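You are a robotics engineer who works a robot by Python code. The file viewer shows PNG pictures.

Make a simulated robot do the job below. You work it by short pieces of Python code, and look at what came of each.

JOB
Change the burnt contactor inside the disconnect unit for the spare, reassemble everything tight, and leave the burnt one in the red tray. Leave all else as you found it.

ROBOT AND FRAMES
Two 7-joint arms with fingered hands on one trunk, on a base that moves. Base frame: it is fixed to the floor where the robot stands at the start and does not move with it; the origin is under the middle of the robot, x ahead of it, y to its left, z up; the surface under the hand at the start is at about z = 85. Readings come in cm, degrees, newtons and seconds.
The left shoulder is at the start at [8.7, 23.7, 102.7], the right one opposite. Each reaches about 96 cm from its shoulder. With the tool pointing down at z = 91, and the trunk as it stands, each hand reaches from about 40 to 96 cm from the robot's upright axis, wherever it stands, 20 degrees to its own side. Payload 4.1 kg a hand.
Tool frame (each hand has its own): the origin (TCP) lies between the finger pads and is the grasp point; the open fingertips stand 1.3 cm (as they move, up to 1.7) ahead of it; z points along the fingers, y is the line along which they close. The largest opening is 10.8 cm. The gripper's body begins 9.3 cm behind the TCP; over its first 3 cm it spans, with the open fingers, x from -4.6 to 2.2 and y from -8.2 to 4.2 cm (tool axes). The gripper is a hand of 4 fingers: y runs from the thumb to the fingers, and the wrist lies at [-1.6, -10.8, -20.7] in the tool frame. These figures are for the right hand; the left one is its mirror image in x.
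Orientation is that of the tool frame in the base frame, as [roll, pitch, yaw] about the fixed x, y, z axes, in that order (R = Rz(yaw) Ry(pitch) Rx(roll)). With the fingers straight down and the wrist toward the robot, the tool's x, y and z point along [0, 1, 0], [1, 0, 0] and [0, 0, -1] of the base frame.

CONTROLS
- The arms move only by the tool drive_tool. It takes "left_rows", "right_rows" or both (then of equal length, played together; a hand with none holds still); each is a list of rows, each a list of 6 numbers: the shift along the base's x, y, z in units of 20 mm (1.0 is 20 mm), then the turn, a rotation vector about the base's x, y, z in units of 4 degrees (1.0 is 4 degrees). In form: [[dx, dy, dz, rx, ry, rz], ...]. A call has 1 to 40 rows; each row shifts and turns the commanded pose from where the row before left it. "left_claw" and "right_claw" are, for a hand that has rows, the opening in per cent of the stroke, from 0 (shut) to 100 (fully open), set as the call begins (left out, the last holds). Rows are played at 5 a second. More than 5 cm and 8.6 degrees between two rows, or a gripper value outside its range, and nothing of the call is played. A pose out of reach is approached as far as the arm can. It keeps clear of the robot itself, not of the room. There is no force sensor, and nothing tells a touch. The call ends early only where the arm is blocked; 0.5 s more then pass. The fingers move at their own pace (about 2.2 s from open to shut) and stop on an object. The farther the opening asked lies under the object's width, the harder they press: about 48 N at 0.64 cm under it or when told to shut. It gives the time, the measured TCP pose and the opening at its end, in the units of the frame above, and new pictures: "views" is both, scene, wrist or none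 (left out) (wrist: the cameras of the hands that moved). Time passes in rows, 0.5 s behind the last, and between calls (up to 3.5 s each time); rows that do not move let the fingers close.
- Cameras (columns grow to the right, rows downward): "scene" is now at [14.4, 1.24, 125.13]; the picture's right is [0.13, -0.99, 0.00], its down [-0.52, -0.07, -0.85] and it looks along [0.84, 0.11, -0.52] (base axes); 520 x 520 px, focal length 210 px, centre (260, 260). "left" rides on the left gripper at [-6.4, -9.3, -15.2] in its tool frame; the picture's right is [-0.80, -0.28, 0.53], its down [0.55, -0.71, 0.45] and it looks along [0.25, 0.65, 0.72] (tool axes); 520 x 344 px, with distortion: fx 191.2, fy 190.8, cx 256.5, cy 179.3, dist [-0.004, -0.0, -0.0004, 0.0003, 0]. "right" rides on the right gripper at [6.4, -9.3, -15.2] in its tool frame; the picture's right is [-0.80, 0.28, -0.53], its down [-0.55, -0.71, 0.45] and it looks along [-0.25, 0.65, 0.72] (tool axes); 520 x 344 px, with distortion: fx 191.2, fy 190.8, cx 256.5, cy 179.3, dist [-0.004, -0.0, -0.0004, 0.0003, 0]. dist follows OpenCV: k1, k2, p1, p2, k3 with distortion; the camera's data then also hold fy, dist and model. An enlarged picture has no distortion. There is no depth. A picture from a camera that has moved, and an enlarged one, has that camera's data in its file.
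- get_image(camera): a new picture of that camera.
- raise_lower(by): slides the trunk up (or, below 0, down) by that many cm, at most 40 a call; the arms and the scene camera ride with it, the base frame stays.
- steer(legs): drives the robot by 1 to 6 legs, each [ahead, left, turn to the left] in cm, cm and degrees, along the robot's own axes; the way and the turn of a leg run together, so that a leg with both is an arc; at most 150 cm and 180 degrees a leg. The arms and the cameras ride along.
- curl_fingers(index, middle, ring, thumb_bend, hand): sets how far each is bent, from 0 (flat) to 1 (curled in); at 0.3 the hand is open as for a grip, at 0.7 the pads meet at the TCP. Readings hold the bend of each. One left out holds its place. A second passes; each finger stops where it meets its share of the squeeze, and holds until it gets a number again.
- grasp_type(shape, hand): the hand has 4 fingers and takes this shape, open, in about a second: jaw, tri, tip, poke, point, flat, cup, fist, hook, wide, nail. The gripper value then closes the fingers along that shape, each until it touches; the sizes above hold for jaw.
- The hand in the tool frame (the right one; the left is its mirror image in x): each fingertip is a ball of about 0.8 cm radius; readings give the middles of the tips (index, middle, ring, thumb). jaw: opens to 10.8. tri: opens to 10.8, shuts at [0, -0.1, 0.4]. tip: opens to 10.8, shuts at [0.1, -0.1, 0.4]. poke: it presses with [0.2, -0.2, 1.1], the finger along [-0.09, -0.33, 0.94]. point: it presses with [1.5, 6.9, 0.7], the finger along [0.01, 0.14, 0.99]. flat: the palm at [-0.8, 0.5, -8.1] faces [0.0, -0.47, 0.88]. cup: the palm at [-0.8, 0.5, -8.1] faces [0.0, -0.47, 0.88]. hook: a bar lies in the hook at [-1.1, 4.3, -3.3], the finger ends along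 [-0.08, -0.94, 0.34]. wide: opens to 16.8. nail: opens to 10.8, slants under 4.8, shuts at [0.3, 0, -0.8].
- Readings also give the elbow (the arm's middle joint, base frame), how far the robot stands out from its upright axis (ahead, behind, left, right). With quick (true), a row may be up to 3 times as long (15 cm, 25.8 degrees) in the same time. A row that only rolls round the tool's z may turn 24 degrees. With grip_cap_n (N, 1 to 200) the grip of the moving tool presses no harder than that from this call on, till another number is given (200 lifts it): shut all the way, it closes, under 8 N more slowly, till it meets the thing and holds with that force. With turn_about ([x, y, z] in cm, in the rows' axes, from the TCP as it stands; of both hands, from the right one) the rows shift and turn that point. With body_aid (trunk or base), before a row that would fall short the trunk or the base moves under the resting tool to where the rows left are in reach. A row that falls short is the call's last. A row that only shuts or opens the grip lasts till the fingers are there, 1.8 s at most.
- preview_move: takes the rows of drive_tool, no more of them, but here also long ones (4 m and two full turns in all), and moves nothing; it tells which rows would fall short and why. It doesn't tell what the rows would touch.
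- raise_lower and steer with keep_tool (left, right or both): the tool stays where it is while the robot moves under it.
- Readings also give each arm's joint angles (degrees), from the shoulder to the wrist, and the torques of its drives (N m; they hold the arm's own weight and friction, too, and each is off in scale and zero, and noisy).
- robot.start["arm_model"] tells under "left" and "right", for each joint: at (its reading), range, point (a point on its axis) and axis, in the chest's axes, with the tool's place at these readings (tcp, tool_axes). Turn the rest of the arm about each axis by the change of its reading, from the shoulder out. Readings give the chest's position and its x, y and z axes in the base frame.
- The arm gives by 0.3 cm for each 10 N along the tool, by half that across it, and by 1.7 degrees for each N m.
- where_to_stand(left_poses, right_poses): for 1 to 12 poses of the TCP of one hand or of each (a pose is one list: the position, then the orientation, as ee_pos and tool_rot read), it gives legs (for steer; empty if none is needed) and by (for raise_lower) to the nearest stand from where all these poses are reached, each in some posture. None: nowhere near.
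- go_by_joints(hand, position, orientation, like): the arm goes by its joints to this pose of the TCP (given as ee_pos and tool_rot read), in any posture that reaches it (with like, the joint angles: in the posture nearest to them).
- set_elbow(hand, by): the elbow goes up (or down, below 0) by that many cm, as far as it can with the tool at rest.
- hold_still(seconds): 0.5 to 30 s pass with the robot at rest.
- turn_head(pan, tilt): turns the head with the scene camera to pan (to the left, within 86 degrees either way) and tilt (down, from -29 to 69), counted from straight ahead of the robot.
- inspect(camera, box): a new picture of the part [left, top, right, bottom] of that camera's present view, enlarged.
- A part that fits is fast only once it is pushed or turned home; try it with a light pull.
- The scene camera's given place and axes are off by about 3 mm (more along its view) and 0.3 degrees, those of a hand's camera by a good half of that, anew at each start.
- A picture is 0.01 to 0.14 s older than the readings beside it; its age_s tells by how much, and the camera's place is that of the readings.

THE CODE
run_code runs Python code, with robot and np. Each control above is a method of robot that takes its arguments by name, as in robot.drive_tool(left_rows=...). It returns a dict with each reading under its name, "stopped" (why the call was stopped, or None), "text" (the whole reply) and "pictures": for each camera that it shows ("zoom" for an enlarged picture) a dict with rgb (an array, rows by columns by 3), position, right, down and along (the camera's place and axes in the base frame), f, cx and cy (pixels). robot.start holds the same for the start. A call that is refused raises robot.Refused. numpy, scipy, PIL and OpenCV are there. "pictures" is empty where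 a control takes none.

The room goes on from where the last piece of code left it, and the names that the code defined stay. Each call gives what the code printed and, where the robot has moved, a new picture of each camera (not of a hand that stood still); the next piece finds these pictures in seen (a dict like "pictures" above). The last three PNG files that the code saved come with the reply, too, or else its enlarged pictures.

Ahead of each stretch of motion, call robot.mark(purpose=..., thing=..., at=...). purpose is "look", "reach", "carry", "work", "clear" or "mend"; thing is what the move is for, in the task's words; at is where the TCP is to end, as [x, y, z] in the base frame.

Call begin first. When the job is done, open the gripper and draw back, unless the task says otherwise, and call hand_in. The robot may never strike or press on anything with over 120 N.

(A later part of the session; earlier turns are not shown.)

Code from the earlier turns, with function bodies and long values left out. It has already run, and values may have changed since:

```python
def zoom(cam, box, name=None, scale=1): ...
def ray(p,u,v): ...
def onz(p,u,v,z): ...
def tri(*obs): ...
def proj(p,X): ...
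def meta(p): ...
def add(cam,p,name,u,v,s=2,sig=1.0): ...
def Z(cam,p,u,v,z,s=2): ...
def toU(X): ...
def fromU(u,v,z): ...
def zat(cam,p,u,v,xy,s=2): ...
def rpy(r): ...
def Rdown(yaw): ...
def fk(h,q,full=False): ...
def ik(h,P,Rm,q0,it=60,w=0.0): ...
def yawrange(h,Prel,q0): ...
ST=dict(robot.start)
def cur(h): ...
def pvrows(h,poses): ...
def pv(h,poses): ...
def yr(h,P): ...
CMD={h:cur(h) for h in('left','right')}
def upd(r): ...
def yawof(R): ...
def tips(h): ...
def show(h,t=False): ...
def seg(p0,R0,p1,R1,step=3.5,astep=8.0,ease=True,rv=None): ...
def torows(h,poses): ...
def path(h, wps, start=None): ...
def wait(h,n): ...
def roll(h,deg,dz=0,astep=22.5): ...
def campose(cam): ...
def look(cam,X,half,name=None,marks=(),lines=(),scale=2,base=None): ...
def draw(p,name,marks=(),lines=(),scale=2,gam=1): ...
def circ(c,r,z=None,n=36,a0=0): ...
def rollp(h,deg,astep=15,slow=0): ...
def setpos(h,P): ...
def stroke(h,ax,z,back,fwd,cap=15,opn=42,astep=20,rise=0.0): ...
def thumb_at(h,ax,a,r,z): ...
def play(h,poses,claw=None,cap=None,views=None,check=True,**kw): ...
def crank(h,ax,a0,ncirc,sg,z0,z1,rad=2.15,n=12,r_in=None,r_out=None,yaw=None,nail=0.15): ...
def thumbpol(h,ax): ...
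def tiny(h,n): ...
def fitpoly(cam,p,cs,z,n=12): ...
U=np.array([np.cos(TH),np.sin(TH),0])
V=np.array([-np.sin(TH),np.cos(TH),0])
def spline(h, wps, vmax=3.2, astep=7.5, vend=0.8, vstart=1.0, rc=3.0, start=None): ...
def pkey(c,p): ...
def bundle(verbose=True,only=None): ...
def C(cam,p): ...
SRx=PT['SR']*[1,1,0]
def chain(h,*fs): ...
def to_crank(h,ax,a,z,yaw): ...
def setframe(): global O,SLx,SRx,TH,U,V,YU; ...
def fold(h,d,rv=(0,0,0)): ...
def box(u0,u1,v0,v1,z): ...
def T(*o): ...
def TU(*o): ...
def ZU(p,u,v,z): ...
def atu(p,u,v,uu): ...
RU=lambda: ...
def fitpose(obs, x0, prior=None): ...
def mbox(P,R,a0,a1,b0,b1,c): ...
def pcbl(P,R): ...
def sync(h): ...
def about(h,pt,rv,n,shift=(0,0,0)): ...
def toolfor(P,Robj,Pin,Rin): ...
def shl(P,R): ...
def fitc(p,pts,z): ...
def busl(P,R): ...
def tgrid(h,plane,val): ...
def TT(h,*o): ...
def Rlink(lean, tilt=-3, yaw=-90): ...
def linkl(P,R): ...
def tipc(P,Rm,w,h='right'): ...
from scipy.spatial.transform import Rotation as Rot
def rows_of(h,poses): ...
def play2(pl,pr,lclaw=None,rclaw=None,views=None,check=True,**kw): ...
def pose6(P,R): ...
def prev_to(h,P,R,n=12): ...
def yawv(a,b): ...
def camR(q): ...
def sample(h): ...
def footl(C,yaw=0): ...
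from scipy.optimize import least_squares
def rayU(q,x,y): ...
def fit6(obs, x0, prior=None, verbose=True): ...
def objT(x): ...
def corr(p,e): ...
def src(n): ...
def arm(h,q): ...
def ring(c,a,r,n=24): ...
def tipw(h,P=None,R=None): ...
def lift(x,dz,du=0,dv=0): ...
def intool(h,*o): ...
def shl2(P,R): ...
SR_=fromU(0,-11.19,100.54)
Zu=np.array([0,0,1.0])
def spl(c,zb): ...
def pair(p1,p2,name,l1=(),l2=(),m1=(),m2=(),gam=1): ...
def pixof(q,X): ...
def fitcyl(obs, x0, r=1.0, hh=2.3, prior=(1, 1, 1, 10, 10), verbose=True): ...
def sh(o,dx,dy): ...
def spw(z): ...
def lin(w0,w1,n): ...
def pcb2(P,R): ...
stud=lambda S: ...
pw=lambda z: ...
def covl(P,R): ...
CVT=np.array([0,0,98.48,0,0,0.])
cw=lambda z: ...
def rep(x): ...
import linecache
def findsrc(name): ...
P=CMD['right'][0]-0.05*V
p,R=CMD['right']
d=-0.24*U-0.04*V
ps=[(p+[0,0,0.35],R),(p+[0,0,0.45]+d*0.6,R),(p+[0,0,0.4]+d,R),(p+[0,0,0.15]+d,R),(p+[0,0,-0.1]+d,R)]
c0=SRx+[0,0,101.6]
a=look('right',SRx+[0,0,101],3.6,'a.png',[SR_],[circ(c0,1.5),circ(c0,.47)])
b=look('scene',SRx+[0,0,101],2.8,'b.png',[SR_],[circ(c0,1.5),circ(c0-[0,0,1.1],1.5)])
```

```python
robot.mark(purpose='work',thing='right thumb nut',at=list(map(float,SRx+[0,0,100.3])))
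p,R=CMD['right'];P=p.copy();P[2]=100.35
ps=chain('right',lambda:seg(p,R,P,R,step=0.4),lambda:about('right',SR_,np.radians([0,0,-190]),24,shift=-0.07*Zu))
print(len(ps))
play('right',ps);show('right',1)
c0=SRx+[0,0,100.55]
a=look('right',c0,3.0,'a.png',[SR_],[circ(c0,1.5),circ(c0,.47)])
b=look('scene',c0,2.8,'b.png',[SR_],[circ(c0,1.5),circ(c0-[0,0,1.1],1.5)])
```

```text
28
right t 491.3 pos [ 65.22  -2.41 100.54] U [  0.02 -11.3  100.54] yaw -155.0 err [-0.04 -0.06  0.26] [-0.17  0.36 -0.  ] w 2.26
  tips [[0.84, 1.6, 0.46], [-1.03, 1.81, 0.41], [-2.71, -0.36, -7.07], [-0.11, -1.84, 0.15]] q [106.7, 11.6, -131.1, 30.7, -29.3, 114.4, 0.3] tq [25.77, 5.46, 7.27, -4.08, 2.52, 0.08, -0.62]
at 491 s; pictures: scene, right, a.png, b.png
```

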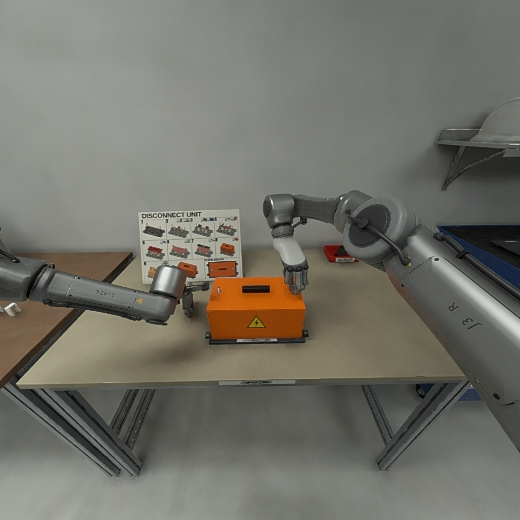

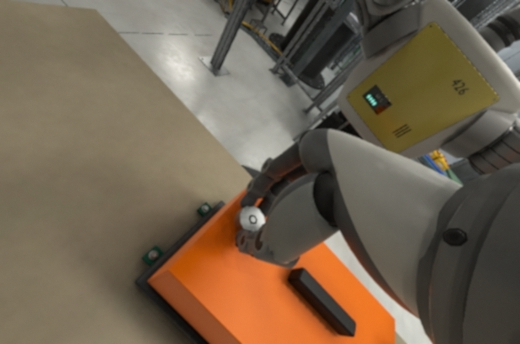

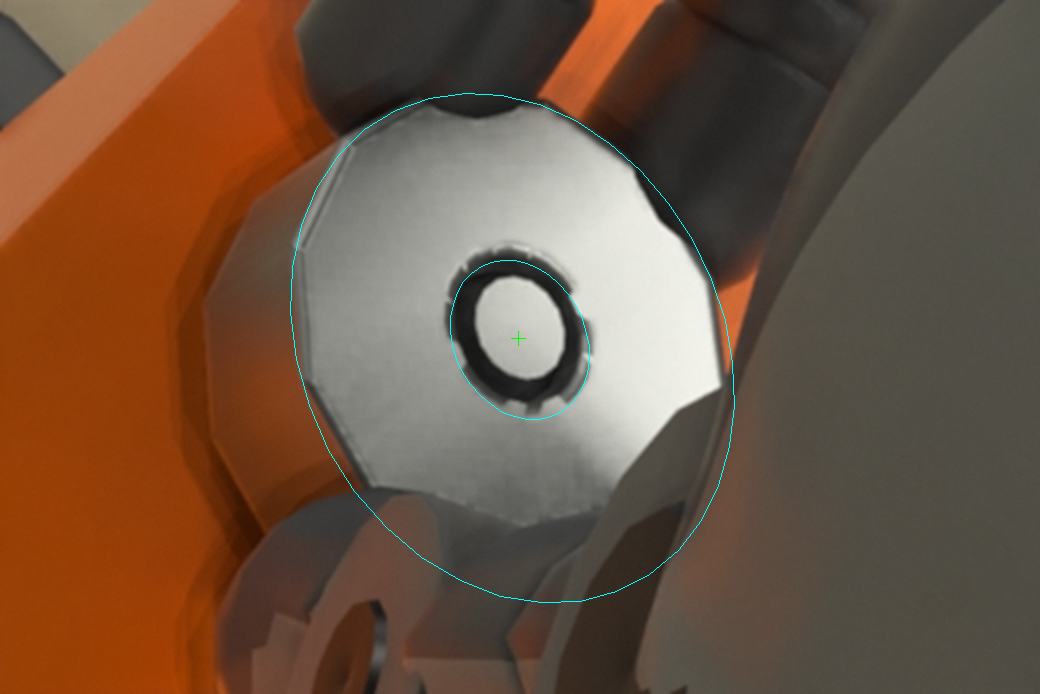

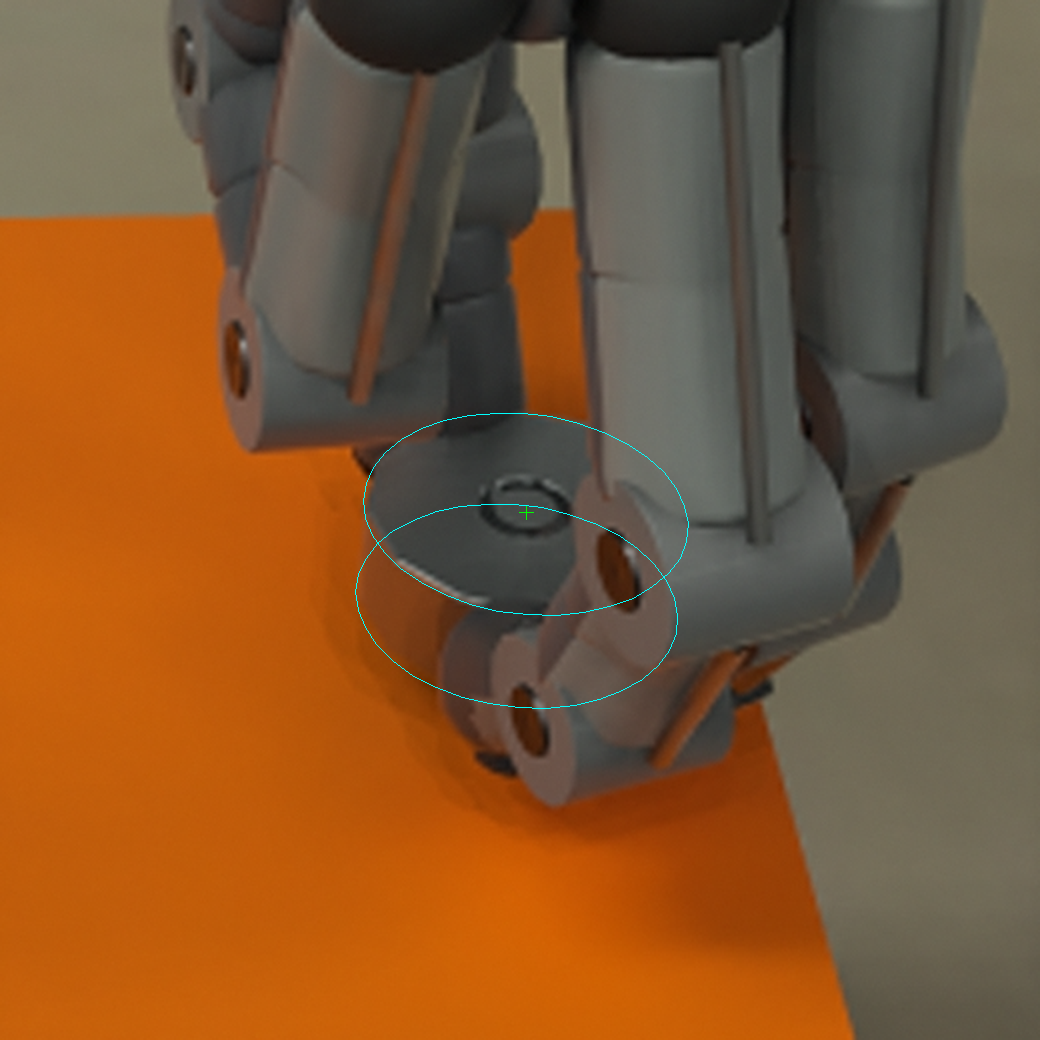

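```python
robot.mark(purpose='work',thing='right thumb nut',at=list(map(float,SRx+[5,1,99.8])))
ps=chain('right',lambda:to_crank('right',SRx,25,99.85,-155),lambda:crank('right',SRx,25,2.5,-1,99.85,99.65,rad=1.55,r_in=2.5,yaw=15))
print(len(ps))
play('right',ps,claw=100);show('right',1)
print(thumbpol('right',SRx))
c0=SRx+[0,0,100.3]
a=look('right',c0,2.6,'a.png',[SR_],[circ(c0,1.5),circ(c0,.47)])
b=look('scene',c0,2.8,'b.png',[SR_],[circ(c0,1.5),circ(c0-[0,0,1.1],1.5)])
```

```text
38
STOPPED: stopped in row 20 (right hand): the arm was blocked; the commanded pose is now the measured one
time_s: 495.7
left_ee_pos: [65.32, 33.33, 86.51]
left_tool_rot: [-179.6, 0.0, 116.1]
left_grip_width: 1.97
left_shape: tri
left_bend: [0.66, 0.64, 1.0, 0.6]
left_fingertips: [[-0.86, 1.32, 0.34], [0.87, 1.64, 0.4], [2.73, -0.38, -7.07], [0.08, -2.14, 0.36]]
left_joint angles: [81.9, 71.8, -107.3, 118.5, 39.5, -63.4, 112.2]
left_joint torques: [14.93, 7.01, 5.19, -1.2, -0.44, -0.77, -0.09]
left_elbow: [34.52, 52.58, 123.18]
right_ee_pos: [65.48, -7.18, 99.36]
right_tool_rot: [178.9, 2.6, 4.3]
right_grip_width: 10.67
right_shape: tri
right_bend: [0.31, 0.32, 0.95, 0.06]
right_fingertips: [[0.85, 5.92, 0.42], [-0.91, 5.87, 0.48], [-2.72, -0.81, -5.97], [-1.05, -8.09, -0.71]]
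right_joint angles: [118.0, 22.4, -125.0, 66.6, -65.2, 90.6, -45.9]
right_joint torques: [25.18, 9.54, 4.95, -3.66, 0.13, 0.67, -0.45]
right_elbow: [44.36, -19.08, 135.8]
right joints allow a turn about the tool's z of: [230.0, -130.0]
trunk travel left (down, up): [-67.4, 26.6]
robot x, y, heading: [0.39, 0.27, -0.0]
stands out: [73.1, 28.9, 61.6, 30.0]
chest position: [1.54, 0.48, 116.66]
chest axes: [[1.0, -0.0039, -0.0075], [0.0039, 1.0, -0.0033], [0.0075, 0.0032, 1.0]]
head pan, tilt: [7.2, 31.4]
stopped in row 20 (right hand): the arm was blocked; the commanded pose is now the measured one
Traceback (most recent call last):
  File "code189", line 4, in <module>
    play('right',ps,claw=100);show('right',1)
    ~~~~^^^^^^^^^^^^^^^^^^^^^
  File "code21", line 6, in play
    return _play(h,poses,claw,cap,views,**kw)
  File "code13", line 41, in play
    print(r['text']);CMD[h]=cur(h);raise RuntimeError('stopped')
                                   ^^^^^^^^^^^^^^^^^^^^^^^^^^^^^
RuntimeError: stopped
at 496 s; pictures: scene, right, left
```

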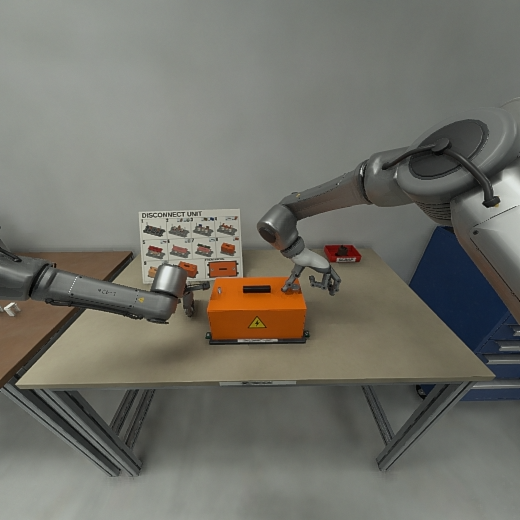

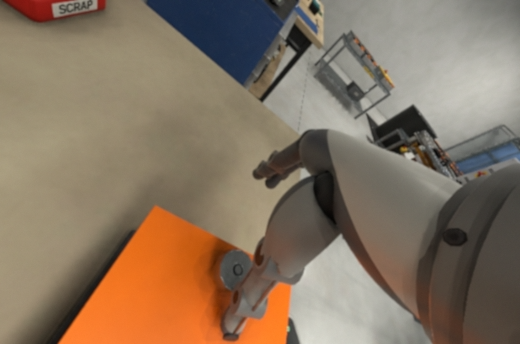

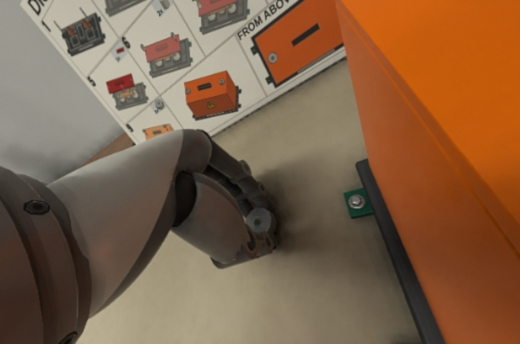

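```python
show('right',1);print(tips('right'),[toU(t) for t in tips('right')],thumbpol('right',SRx))
for i in range(14,24): print(i+1,np.round(ps[i][0],2),round(yawof(ps[i][1]),1))
c0=SRx+[0,0,100.3]
a=look('right',SRx+[0,0,100],6,'a.png',[SR_,tips('right')[3]],[circ(c0,1.5)])
b=look('scene',SRx+[0,0,101],6,'b.png',[SR_,tips('right')[3]],[circ(c0,1.5)])
Pq,Rq=objT(CVT)
qa=look('scene',fromU(-4,0,96),19,'c.png',lines=covl(Pq,Rq))
```

```text
right t 495.7 pos [65.48 -7.18 99.36] U [ -0.39 -16.06  99.36] yaw -85.7 err [0. 0. 0.] [0. 0. 0.] w 10.67
  tips [[0.85, 5.92, 0.42], [-0.91, 5.87, 0.48], [-2.72, -0.81, -5.97], [-1.05, -8.09, -0.71]] q [118.0, 22.4, -125.0, 66.6, -65.2, 90.6, -45.9] tq [25.18, 9.54, 4.95, -3.66, 0.13, 0.67, -0.45]
[[ 66.76 -13.03  99.02]
 [ 65.   -13.11  99.03]
 [ 62.97  -6.44 105.43]
 [ 63.85   0.82  99.96]] [array([  0.06, -22.03,  99.02]), array([ -1.69, -21.87,  99.03]), array([ -2.77, -14.98, 105.43]), array([-0.89, -7.91, 99.96])] (np.float64(113.19638133622726), np.float64(3.3896777237459395), np.float64(99.9616221014108))
15 [ 61.91  -8.05 100.01] -113.0
16 [ 62.82  -7.45 100.01] -107.0
17 [ 64.07  -7.01 100.  ] -101.0
18 [65.51 -6.89 99.99] -95.0
19 [66.9  -7.11 99.99] -89.0
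20 [68.05 -7.6  99.98] -83.0
21 [68.82 -8.21 99.97] -77.0
22 [69.2  -8.77 99.97] -71.0
23 [69.14 -9.06 99.96] -65.0
24 [68.8  -8.79 99.95] -59.0
at 496 s; pictures: a.png, b.png, c.png
```

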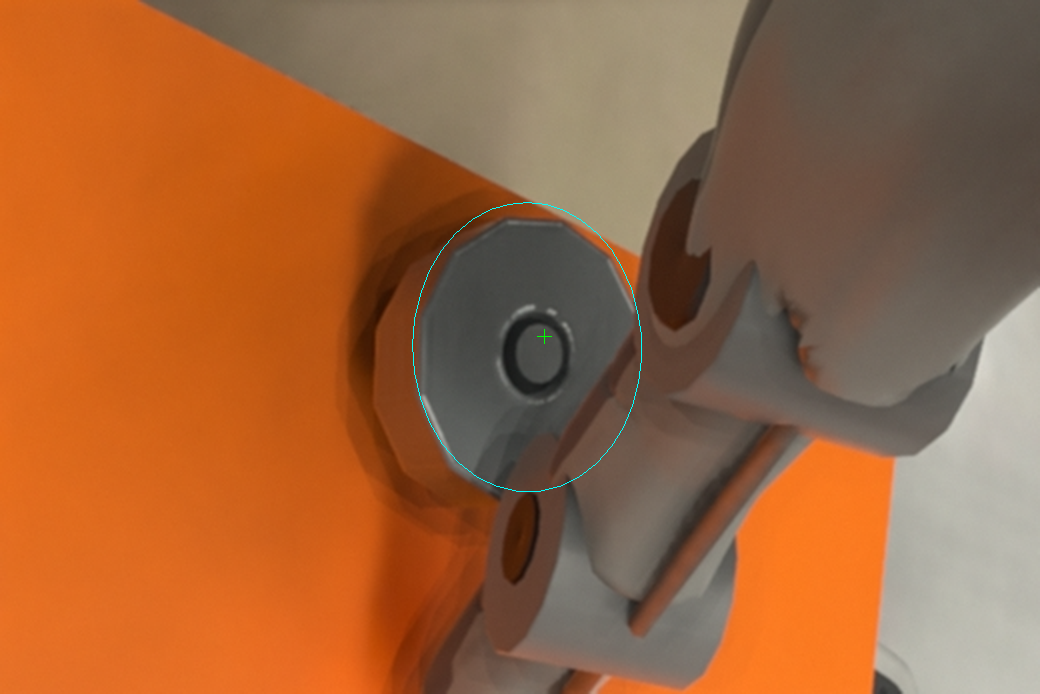

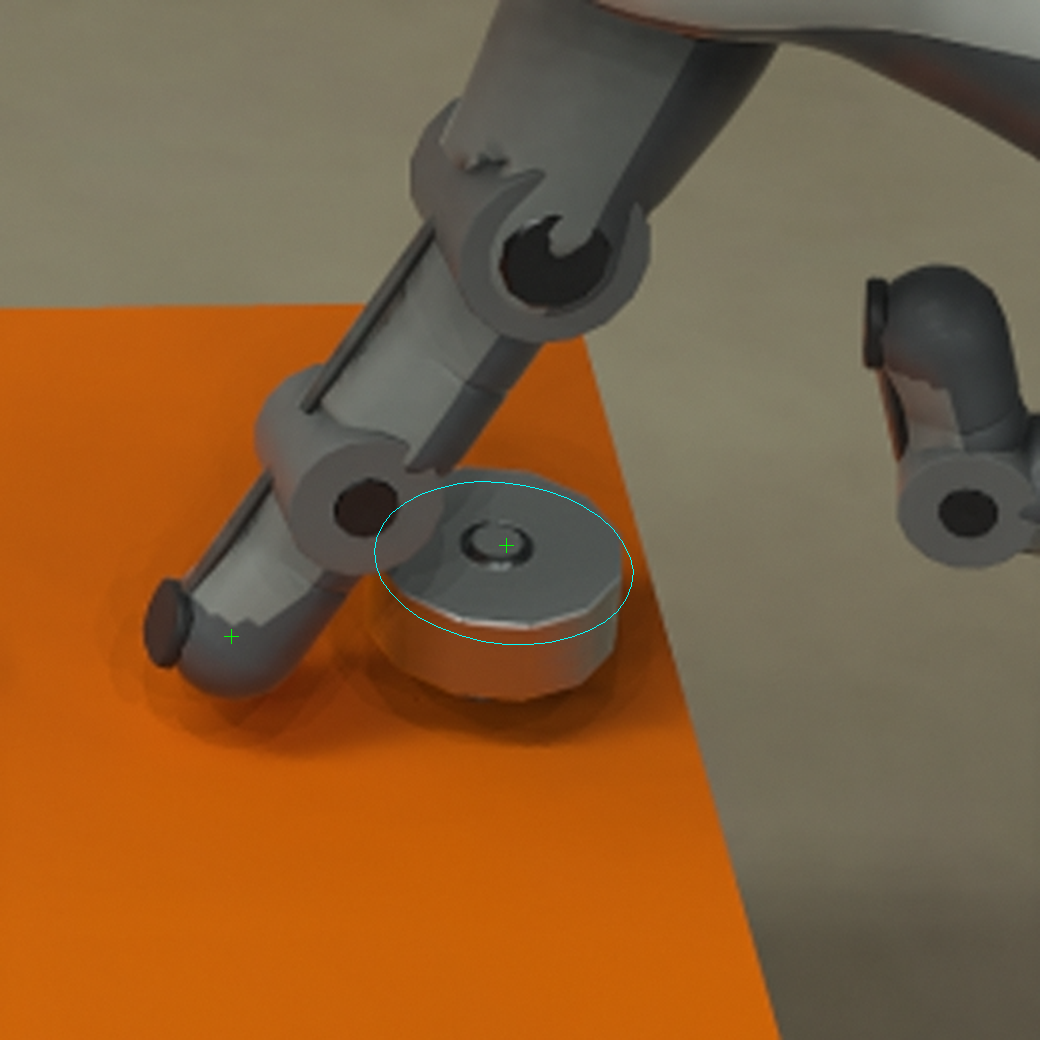

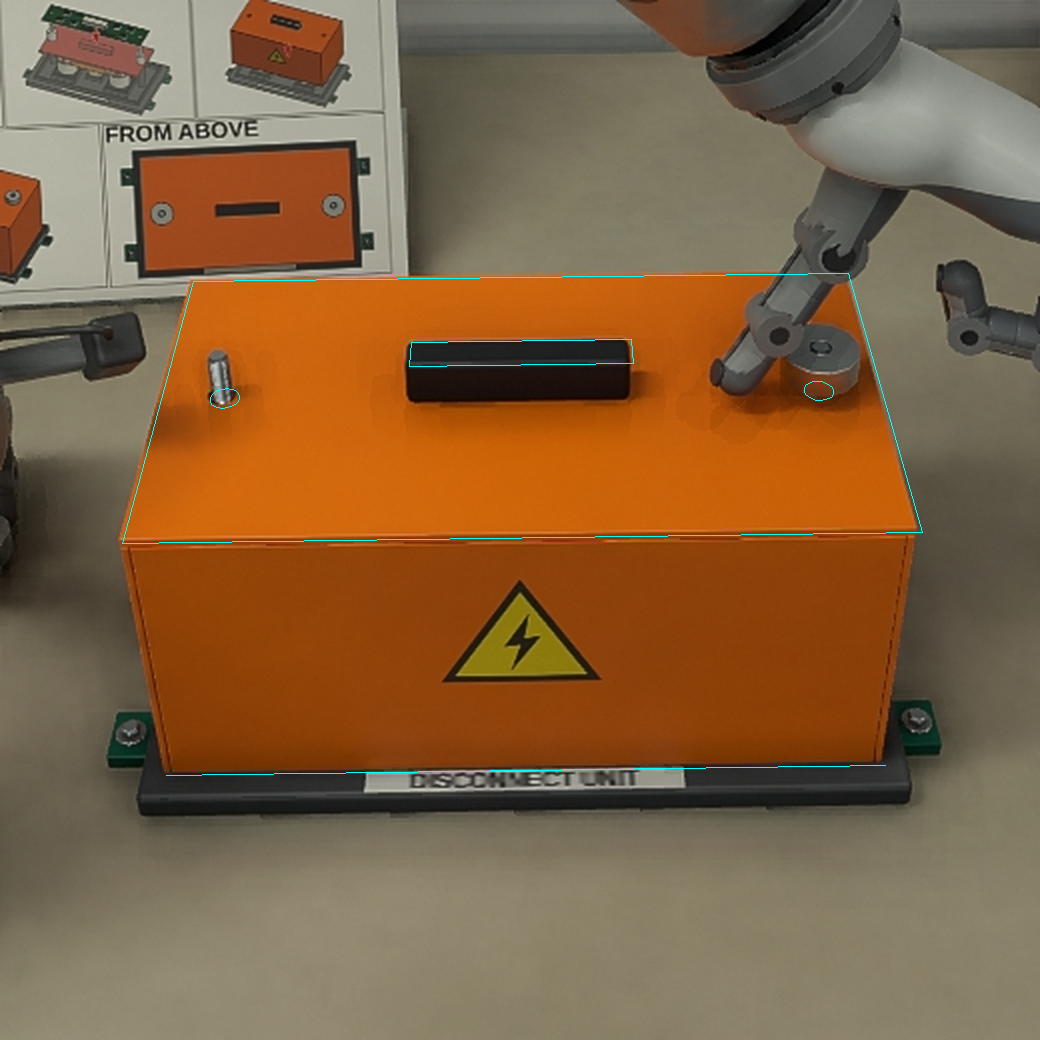

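```python
a=look('right',SRx+[0,0,100.3],2.6,'a.png')
b=look('scene',SRx+[0,0,100],2.4,'b.png')
print(ST['right_joint torques'])
```

```text
[25.18, 9.54, 4.95, -3.66, 0.13, 0.67, -0.45]
at 496 s; pictures: a.png, b.png
```

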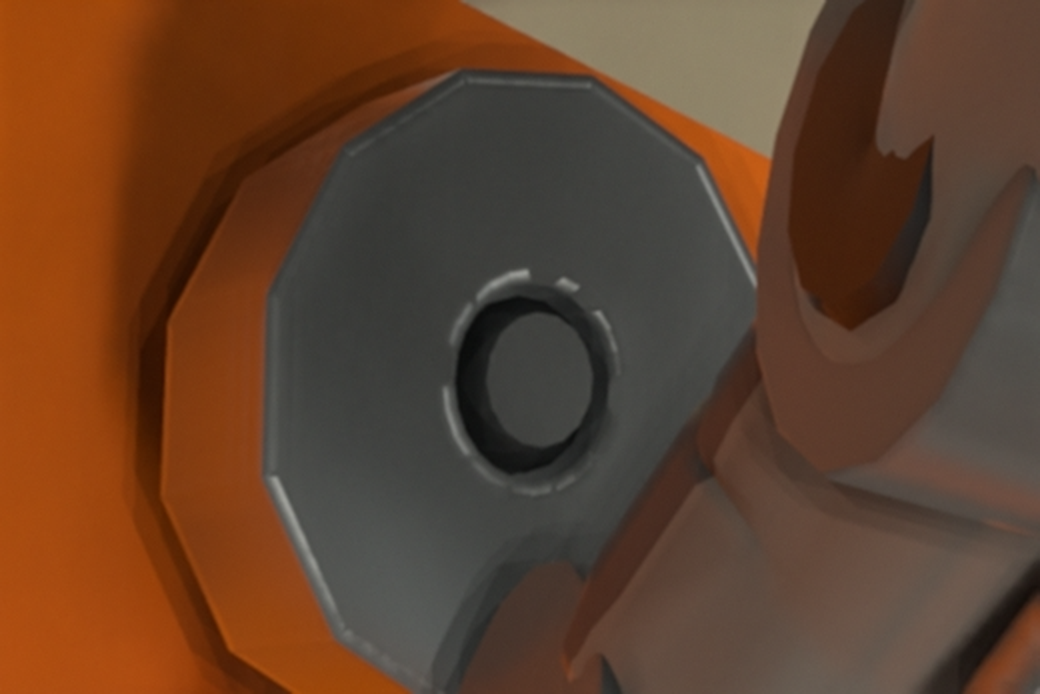

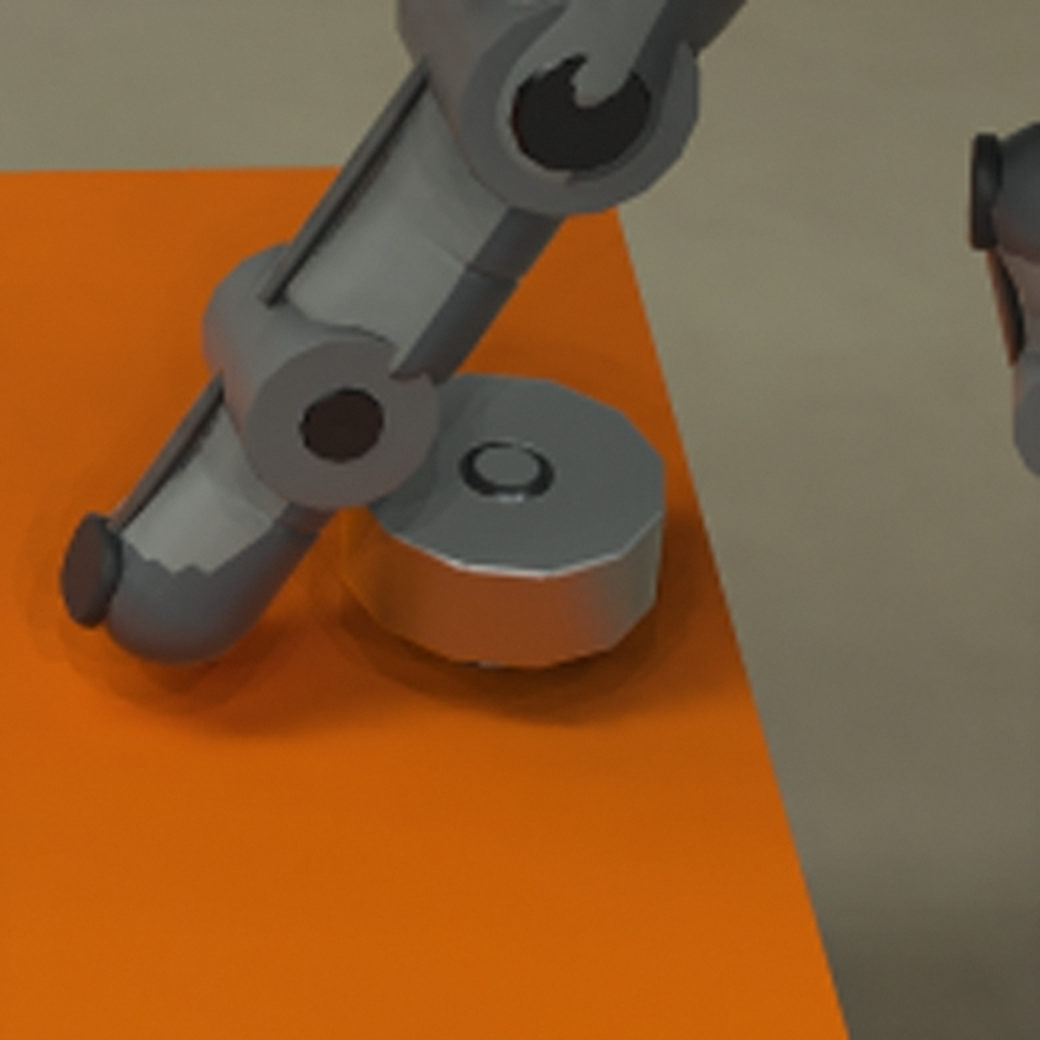

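```python
s,aN=fitpoly('right',a,[(464,70),(594,77),(700,157),(341,149),(268,293),(264,477),(336,637)],100.49);print(s,aN)
p,R=CMD['right']
zg=100.25
base=[(p+1.9*V+[0,0,0.7],Rdown(-85)),(SRx+[0,0,zg],Rdown(-80))]
for hi,lo in [(38,-172),(38,-202),(38,-232)]:
    print(hi,lo,pv('right',base+[(SRx+[0,0,zg],Rdown(y)) for y in (-20,hi,-30,-100,-150,lo)]))
src('stroke')
print(findsrc('play')); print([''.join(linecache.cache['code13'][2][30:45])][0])
```

```text
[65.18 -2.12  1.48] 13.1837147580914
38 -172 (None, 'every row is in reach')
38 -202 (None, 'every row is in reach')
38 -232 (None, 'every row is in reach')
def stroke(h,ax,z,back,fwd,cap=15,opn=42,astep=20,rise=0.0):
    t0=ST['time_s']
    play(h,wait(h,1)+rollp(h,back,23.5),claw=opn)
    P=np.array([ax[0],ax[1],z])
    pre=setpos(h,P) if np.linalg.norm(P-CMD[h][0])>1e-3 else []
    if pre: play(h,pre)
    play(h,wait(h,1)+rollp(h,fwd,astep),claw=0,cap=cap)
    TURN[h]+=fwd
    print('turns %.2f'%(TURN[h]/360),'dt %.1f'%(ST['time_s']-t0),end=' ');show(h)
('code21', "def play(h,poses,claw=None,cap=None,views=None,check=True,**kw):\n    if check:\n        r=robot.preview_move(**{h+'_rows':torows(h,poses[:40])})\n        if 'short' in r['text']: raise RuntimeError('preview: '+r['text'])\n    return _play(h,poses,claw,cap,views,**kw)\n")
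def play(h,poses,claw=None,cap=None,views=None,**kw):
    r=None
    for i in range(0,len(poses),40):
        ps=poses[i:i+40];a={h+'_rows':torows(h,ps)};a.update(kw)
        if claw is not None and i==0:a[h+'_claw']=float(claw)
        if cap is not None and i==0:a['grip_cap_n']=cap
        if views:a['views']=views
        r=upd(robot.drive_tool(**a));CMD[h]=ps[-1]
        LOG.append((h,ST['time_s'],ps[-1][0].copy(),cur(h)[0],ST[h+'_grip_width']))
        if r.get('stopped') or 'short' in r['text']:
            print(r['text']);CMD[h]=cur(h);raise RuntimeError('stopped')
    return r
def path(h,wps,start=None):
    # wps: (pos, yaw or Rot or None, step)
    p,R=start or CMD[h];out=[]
at 496 s; pictures: scene
```

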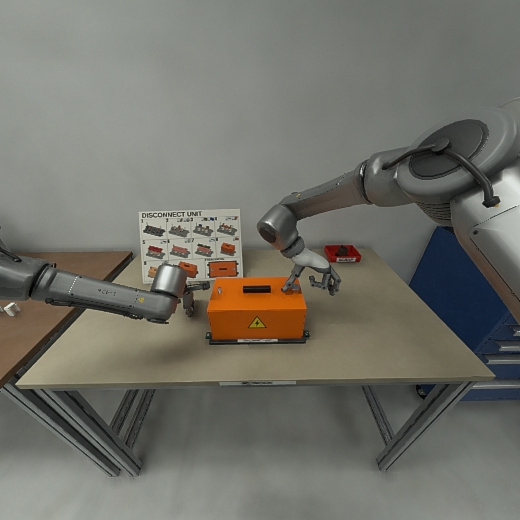

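```python
robot.mark(purpose='mend',thing='right thumb nut',at=list(map(float,SRx+[0,0,zg])))
p,R=CMD['right']
play('right',lin((p,R),(p+1.9*V+[0,0,0.85],Rdown(-85)),3));show('right',1)
print(thumbpol('right',SRx))
t=thumbpol('right',SRx)
if t[1]>2.4 and ST['right_fingertips'][3][1]>-6.6:
    ps=chain('right',lambda:lin(CMD['right'],(SRx+[0,0,zg],Rdown(-75)),7),lambda:rollp('right',103.2,20))
    play('right',ps,claw=43);show('right',1)
c0=SRx+[0,0,100.49]
a=look('right',c0,3.4,'a.png',[SR_],[circ(c0,1.5)])
b=look('scene',c0,3,'b.png',[SR_],[circ(c0,1.5),circ(c0-[0,0,1.1],1.5)])
print(ST['robot x, y, heading'],ST['chest position']);show('left',1)
```

```text
right t 497.0 pos [ 64.68  -5.83 100.75] U [ -0.99 -14.61 100.75] yaw -87.0 err [-0.54 -0.53  0.54] [ 0.65 -0.66 -2.  ] w 10.34
  tips [[0.85, 5.92, 0.42], [-0.91, 5.87, 0.48], [-2.72, -0.81, -5.97], [-0.72, -5.56, 0.27]] q [119.6, 22.4, -123.8, 68.3, -64.8, 89.4, -41.7] tq [22.69, 9.26, 6.09, -5.27, 0.36, 0.7, -0.29]
(np.float64(127.40193004026617), np.float64(2.4930194236383705), np.float64(100.5294574872319))
right t 500.3 pos [ 64.59  -2.87 100.69] U [ -0.67 -11.67 100.69] yaw 26.6 err [-0.6  -0.58  0.44] [ 0.17  0.76 -1.6 ] w 4.69
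  tips [[0.91, 3.11, 0.46], [-0.87, 3.03, 0.41], [-2.65, -0.76, -5.91], [-0.33, -3.19, 0.37]] q [114.8, 47.0, -112.4, 94.8, -88.9, 35.2, -131.2] tq [21.66, 5.03, 10.28, -3.72, 0.66, -0.49, -0.16]
[0.22, 0.07, -0.3] [1.03, 0.12, 116.6]
left t 500.3 pos [64.82 33.08 86.76] U [ 4.56 23.9  86.76] yaw 26.0 err [-0.17 -0.05  0.18] [ 0.    0.22 -0.34] w 1.89
  tips [[-1.03, 1.28, 0.37], [0.85, 1.68, 0.39], [2.73, -0.38, -7.07], [0.08, -2.14, 0.36]] q [81.8, 72.1, -107.4, 118.9, 39.2, -63.6, 112.4] tq [19.66, 7.12, 8.8, -0.4, -1.21, -0.37, 0.14]
at 500 s; pictures: scene, right, left, a.png, b.png
```

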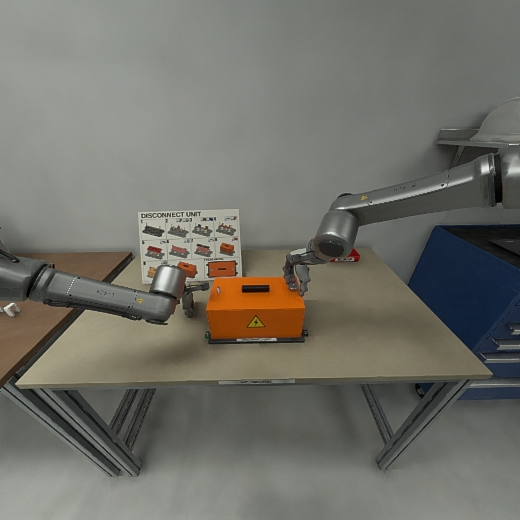

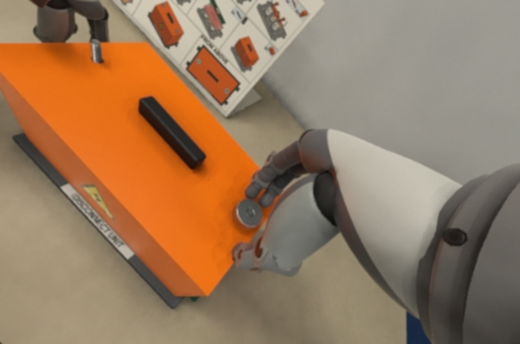

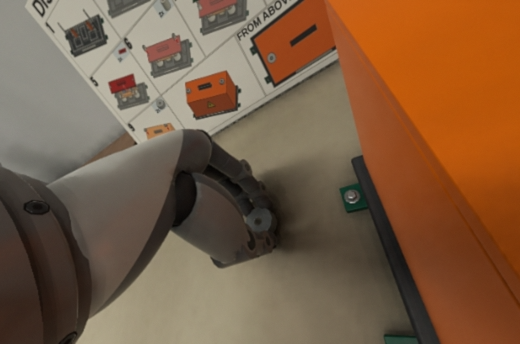

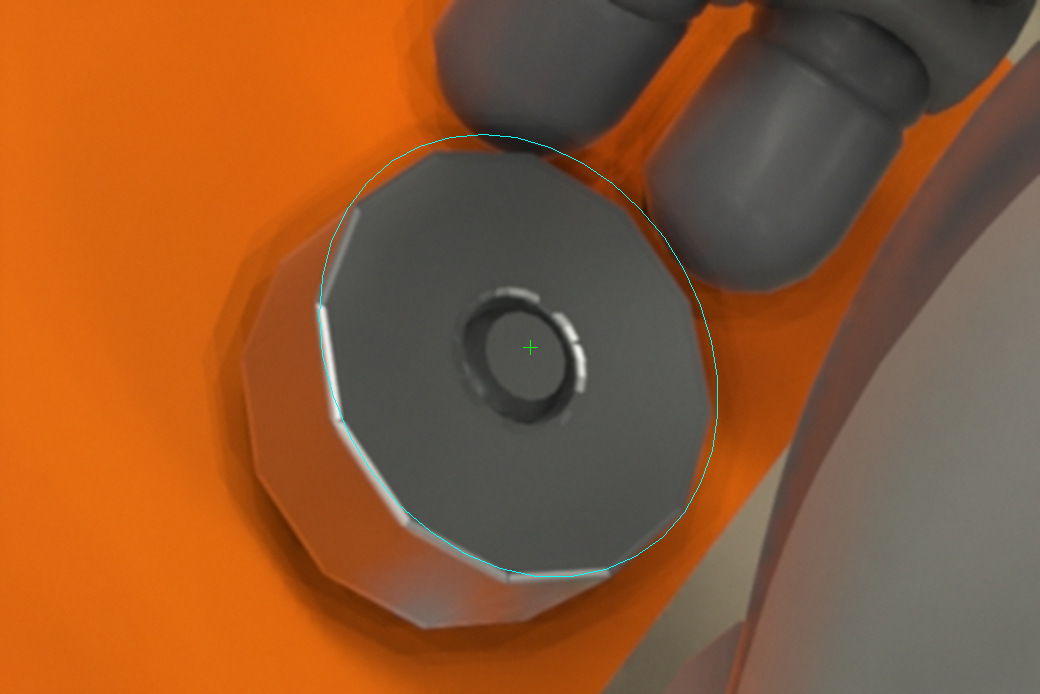

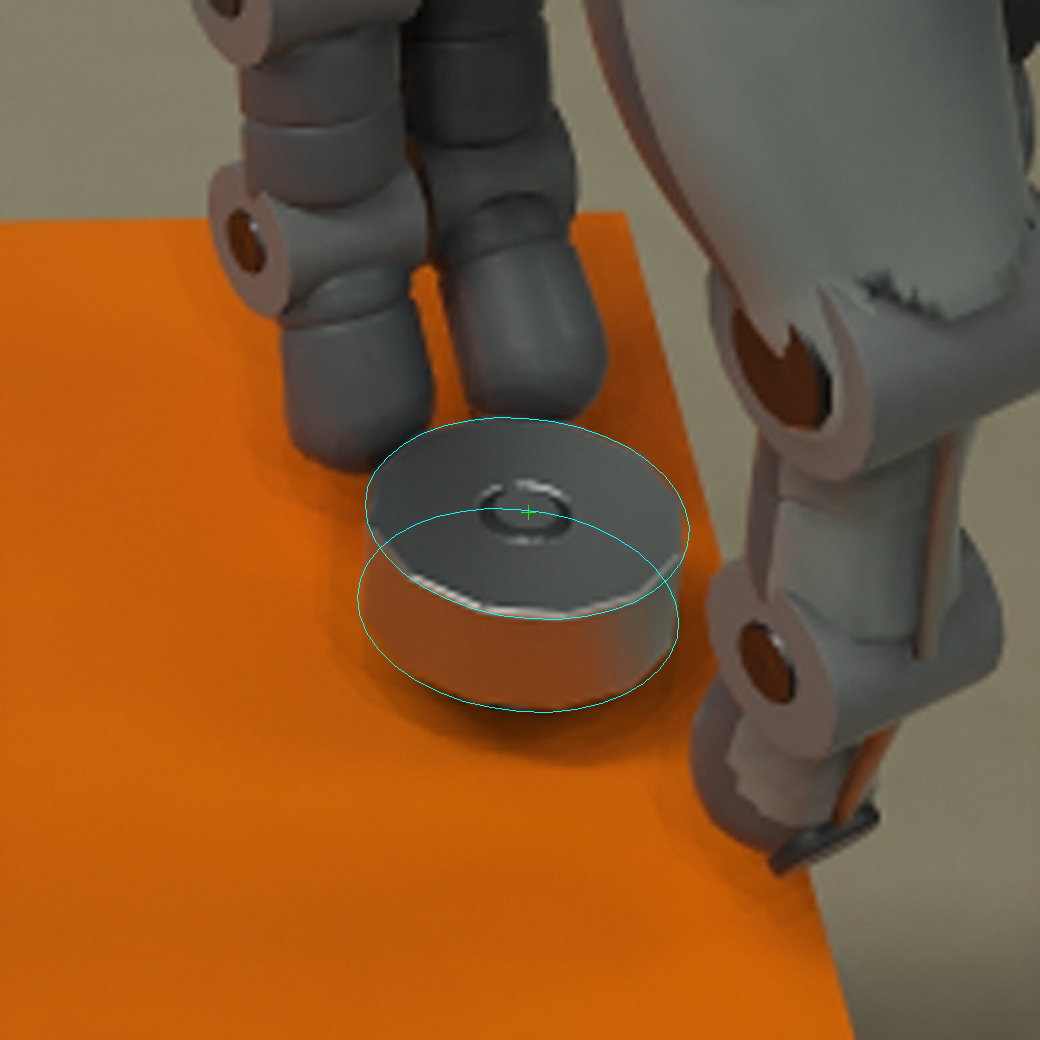

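```python
s,aN=fitpoly('right',a,[(433,152),(534,153),(355,207),(319,304),(336,420),(406,523),(507,581),(609,576),(711,413),(689,299),(622,202)],100.49);print(s,aN)
fold('right',[-0.57,-0.57,0.46],[0.3,0.7,-1.6])
yg=aN+15+30*round((25-aN-15)/30);print(yg)
robot.mark(purpose='work',thing='right thumb nut',at=list(map(float,SRx+[0,0,100.0])))
play('right',lin(CMD['right'],(SRx+[0,0,100.25],Rdown(yg)),2));show('right')
play('right',wait('right',1)+rollp('right',-210,18),claw=0,cap=15);show('right',1)
c0=SRx+[0,0,100.42]
a=look('right',c0,2.6,'a.png',[SR_],[circ(c0,1.5)])
b=look('scene',c0,3,'b.png',[SR_],[circ(c0,1.5),circ(c0-[0,0,1.1],1.5)])
```

```text
[65.12 -2.33  1.48] 13.874942329698229
28.87494232969823
right t 501.3 pos [ 65.13  -2.26 100.29] U [ -0.05 -11.14 100.29] yaw 28.6 err [-0.06  0.03  0.04] [-0.04 -0.14 -0.27] w 4.69
right t 505.8 pos [ 65.15  -2.17 100.29] U [ -0.02 -11.05 100.29] yaw 178.5 err [-0.04  0.12  0.04] [-0.09  0.5  -0.38] w 2.01
  tips [[0.94, 1.74, 0.51], [-1.01, 1.62, 0.39], [-2.84, -0.35, -7.09], [-0.1, -2.03, 0.31]] q [103.7, 15.8, -127.9, 32.1, -18.9, 109.8, 25.3] tq [27.43, 8.2, 6.22, -5.75, 1.69, 0.23, -0.53]
at 506 s; pictures: scene, right, a.png, b.png
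```

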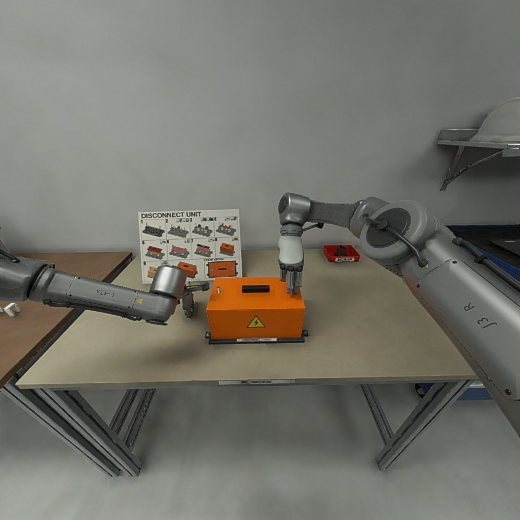

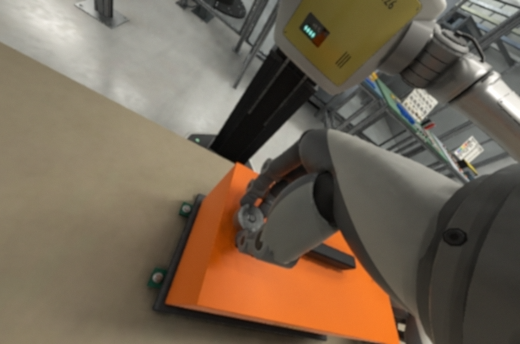

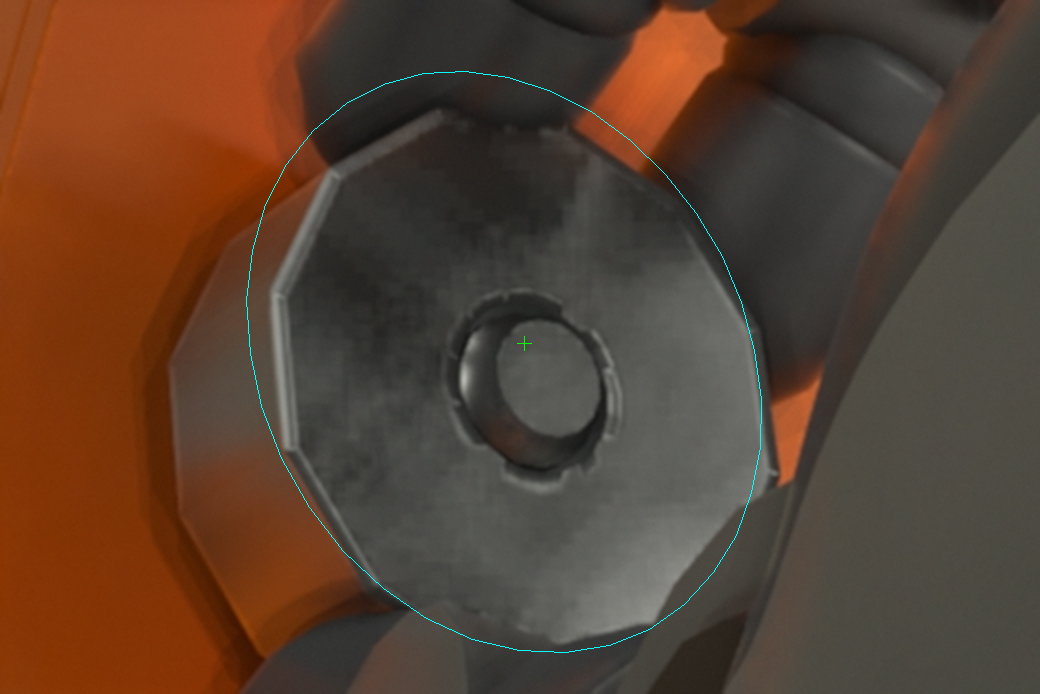

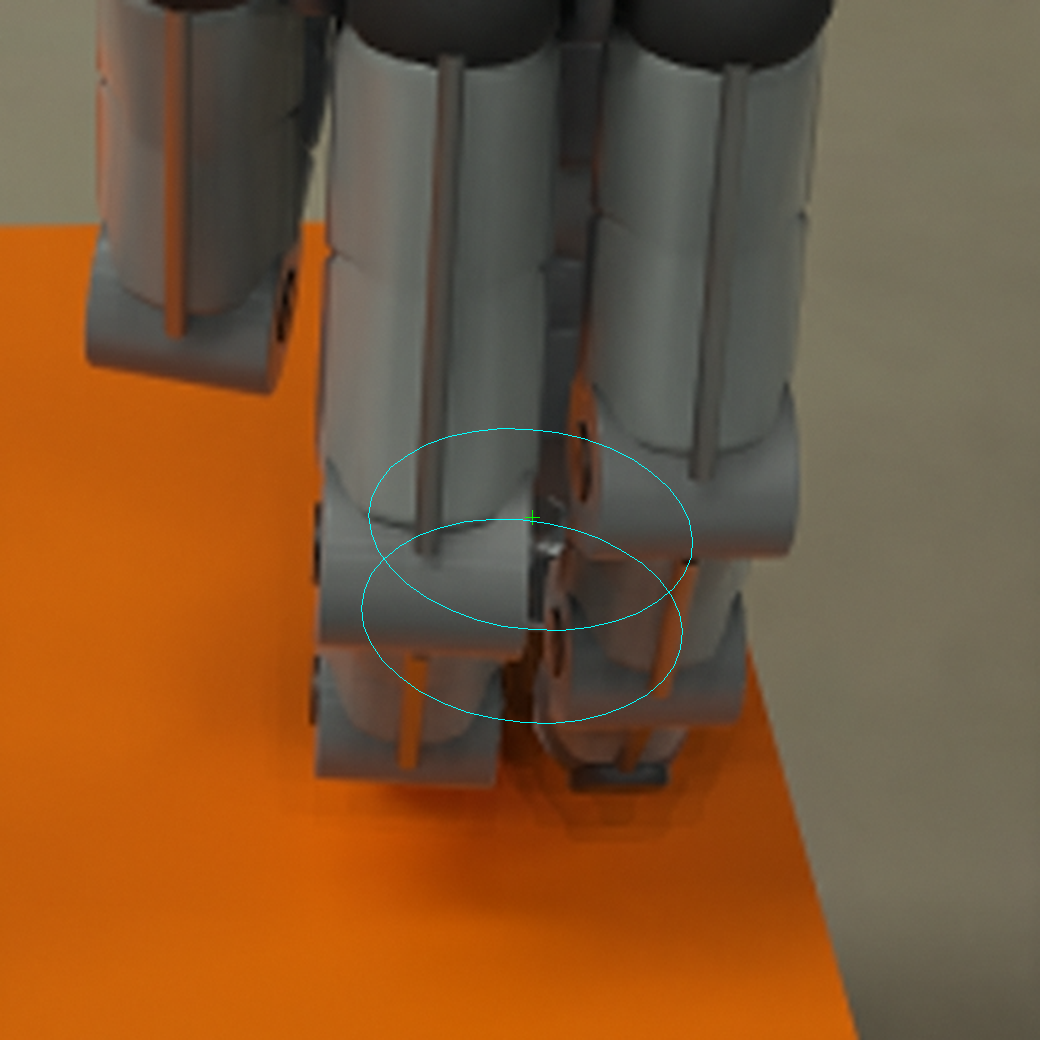

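```python
def stroke2(h,ax,z,back,fwd,cap=15,opn=42,astep=19):
    def bk():
        ps=rollp(h,back-7*np.sign(back),23)
        p,R=ps[-1]
        return ps+[(np.array([ax[0],ax[1],z]),Rot.from_rotvec(np.radians([0,0,7*np.sign(back)]))*R)]
    play(h,wait(h,1)+bk(),claw=opn)
    play(h,wait(h,1)+rollp(h,fwd,astep),claw=0,cap=cap);show(h)
for z in (100.2,100.13,100.06):
    stroke2('right',SRx,z,210,-210)
show('right',1)
c0=SRx+[0,0,100.2]
a=look('right',c0,2.6,'a.png',[SR_],[circ(c0,1.5)])
```

```text
right t 514.0 pos [ 65.25  -2.33 100.21] U [  0.06 -11.22 100.21] yaw 178.4 err [ 0.06 -0.04  0.01] [-0.59  0.41 -0.48] w 2.06
right t 522.4 pos [ 65.3   -2.23 100.01] U [  0.12 -11.13 100.01] yaw 178.6 err [ 0.11  0.06 -0.12] [-0.29  0.41 -0.28] w 2.19
right t 531.6 pos [ 65.28  -2.15 100.09] U [  0.11 -11.05 100.09] yaw 178.6 err [0.09 0.14 0.03] [-0.29  0.41 -0.28] w 2.02
right t 531.6 pos [ 65.28  -2.15 100.09] U [  0.11 -11.05 100.09] yaw 178.6 err [0.09 0.14 0.03] [-0.29  0.41 -0.28] w 2.02
  tips [[0.99, 1.57, 0.32], [-0.87, 1.67, 0.48], [-2.78, -0.39, -7.12], [-0.13, -2.06, 0.3]] q [102.7, 16.2, -124.7, 32.0, -22.0, 110.1, 26.2] tq [26.79, 8.85, 5.52, -5.38, 1.4, 0.46, -0.36]
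at 532 s; pictures: scene, a.png
```

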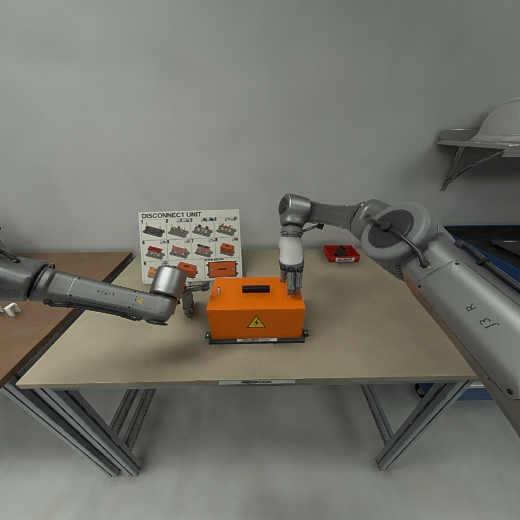

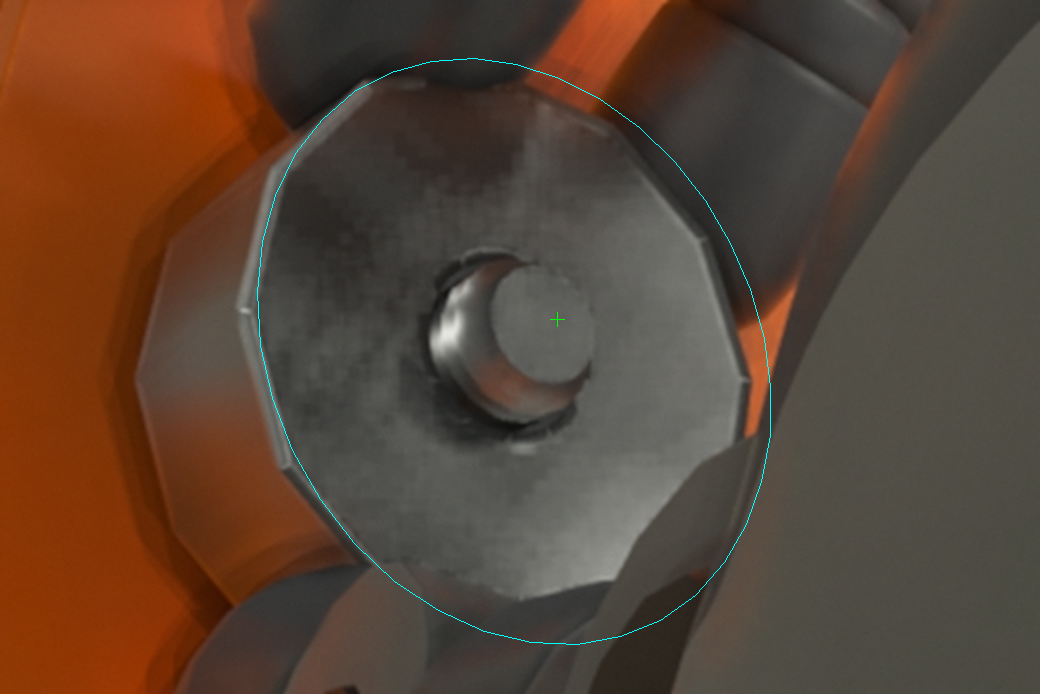

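```python
def nutz(cam,pic,vs,tip):
    T=Z(cam,pic,*tip,100.54)[:2]
    r=least_squares(lambda z:fitpoly(cam,pic,vs,z[0])[0][:2]-T,[100.3],diff_step=1e-4)
    s,an=fitpoly(cam,pic,vs,r.x[0]);print('top z %.3f'%r.x[0],'res',np.round(r.fun,3),'r %.3f'%s[2],'angle %.1f'%an,'tip',np.round(toU(np.r_[T,100.54]),2));return r.x[0],an
nutz('right',a,[(365,81),(271,167),(238,310),(281,468),(521,600),(750,380),(706,238),(612,124)],(543,323))
```

```text
top z 100.220 res [-0.05 -0.07] r 1.444 angle -7.3 tip [  0.05 -11.27 100.54]
at 532 s; pictures: none, as the robot has not moved
```

```python
stroke2('right',SRx,100.0,204,-204,cap=25,astep=17)
show('right',1)
c0=SRx+[0,0,100.13]
a=look('right',c0,2.6,'a.png',[SR_],[circ(c0,1.5)])
```

```text
right t 540.2 pos [ 65.18  -2.08 100.03] U [  0.02 -10.97 100.03] yaw 178.7 err [-0.01  0.21  0.03] [-0.39  0.51 -0.18] w 1.87
right t 540.2 pos [ 65.18  -2.08 100.03] U [  0.02 -10.97 100.03] yaw 178.7 err [-0.01  0.21  0.03] [-0.39  0.51 -0.18] w 1.87
  tips [[0.8, 1.83, 0.37], [-1.03, 1.47, 0.37], [-2.72, -0.45, -7.0], [-0.02, -2.0, 0.24]] q [103.1, 15.8, -126.5, 31.9, -20.6, 109.9, 25.6] tq [25.4, 10.27, 4.74, -4.77, 0.56, 1.28, -0.23]
at 540 s; pictures: scene, a.png
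```

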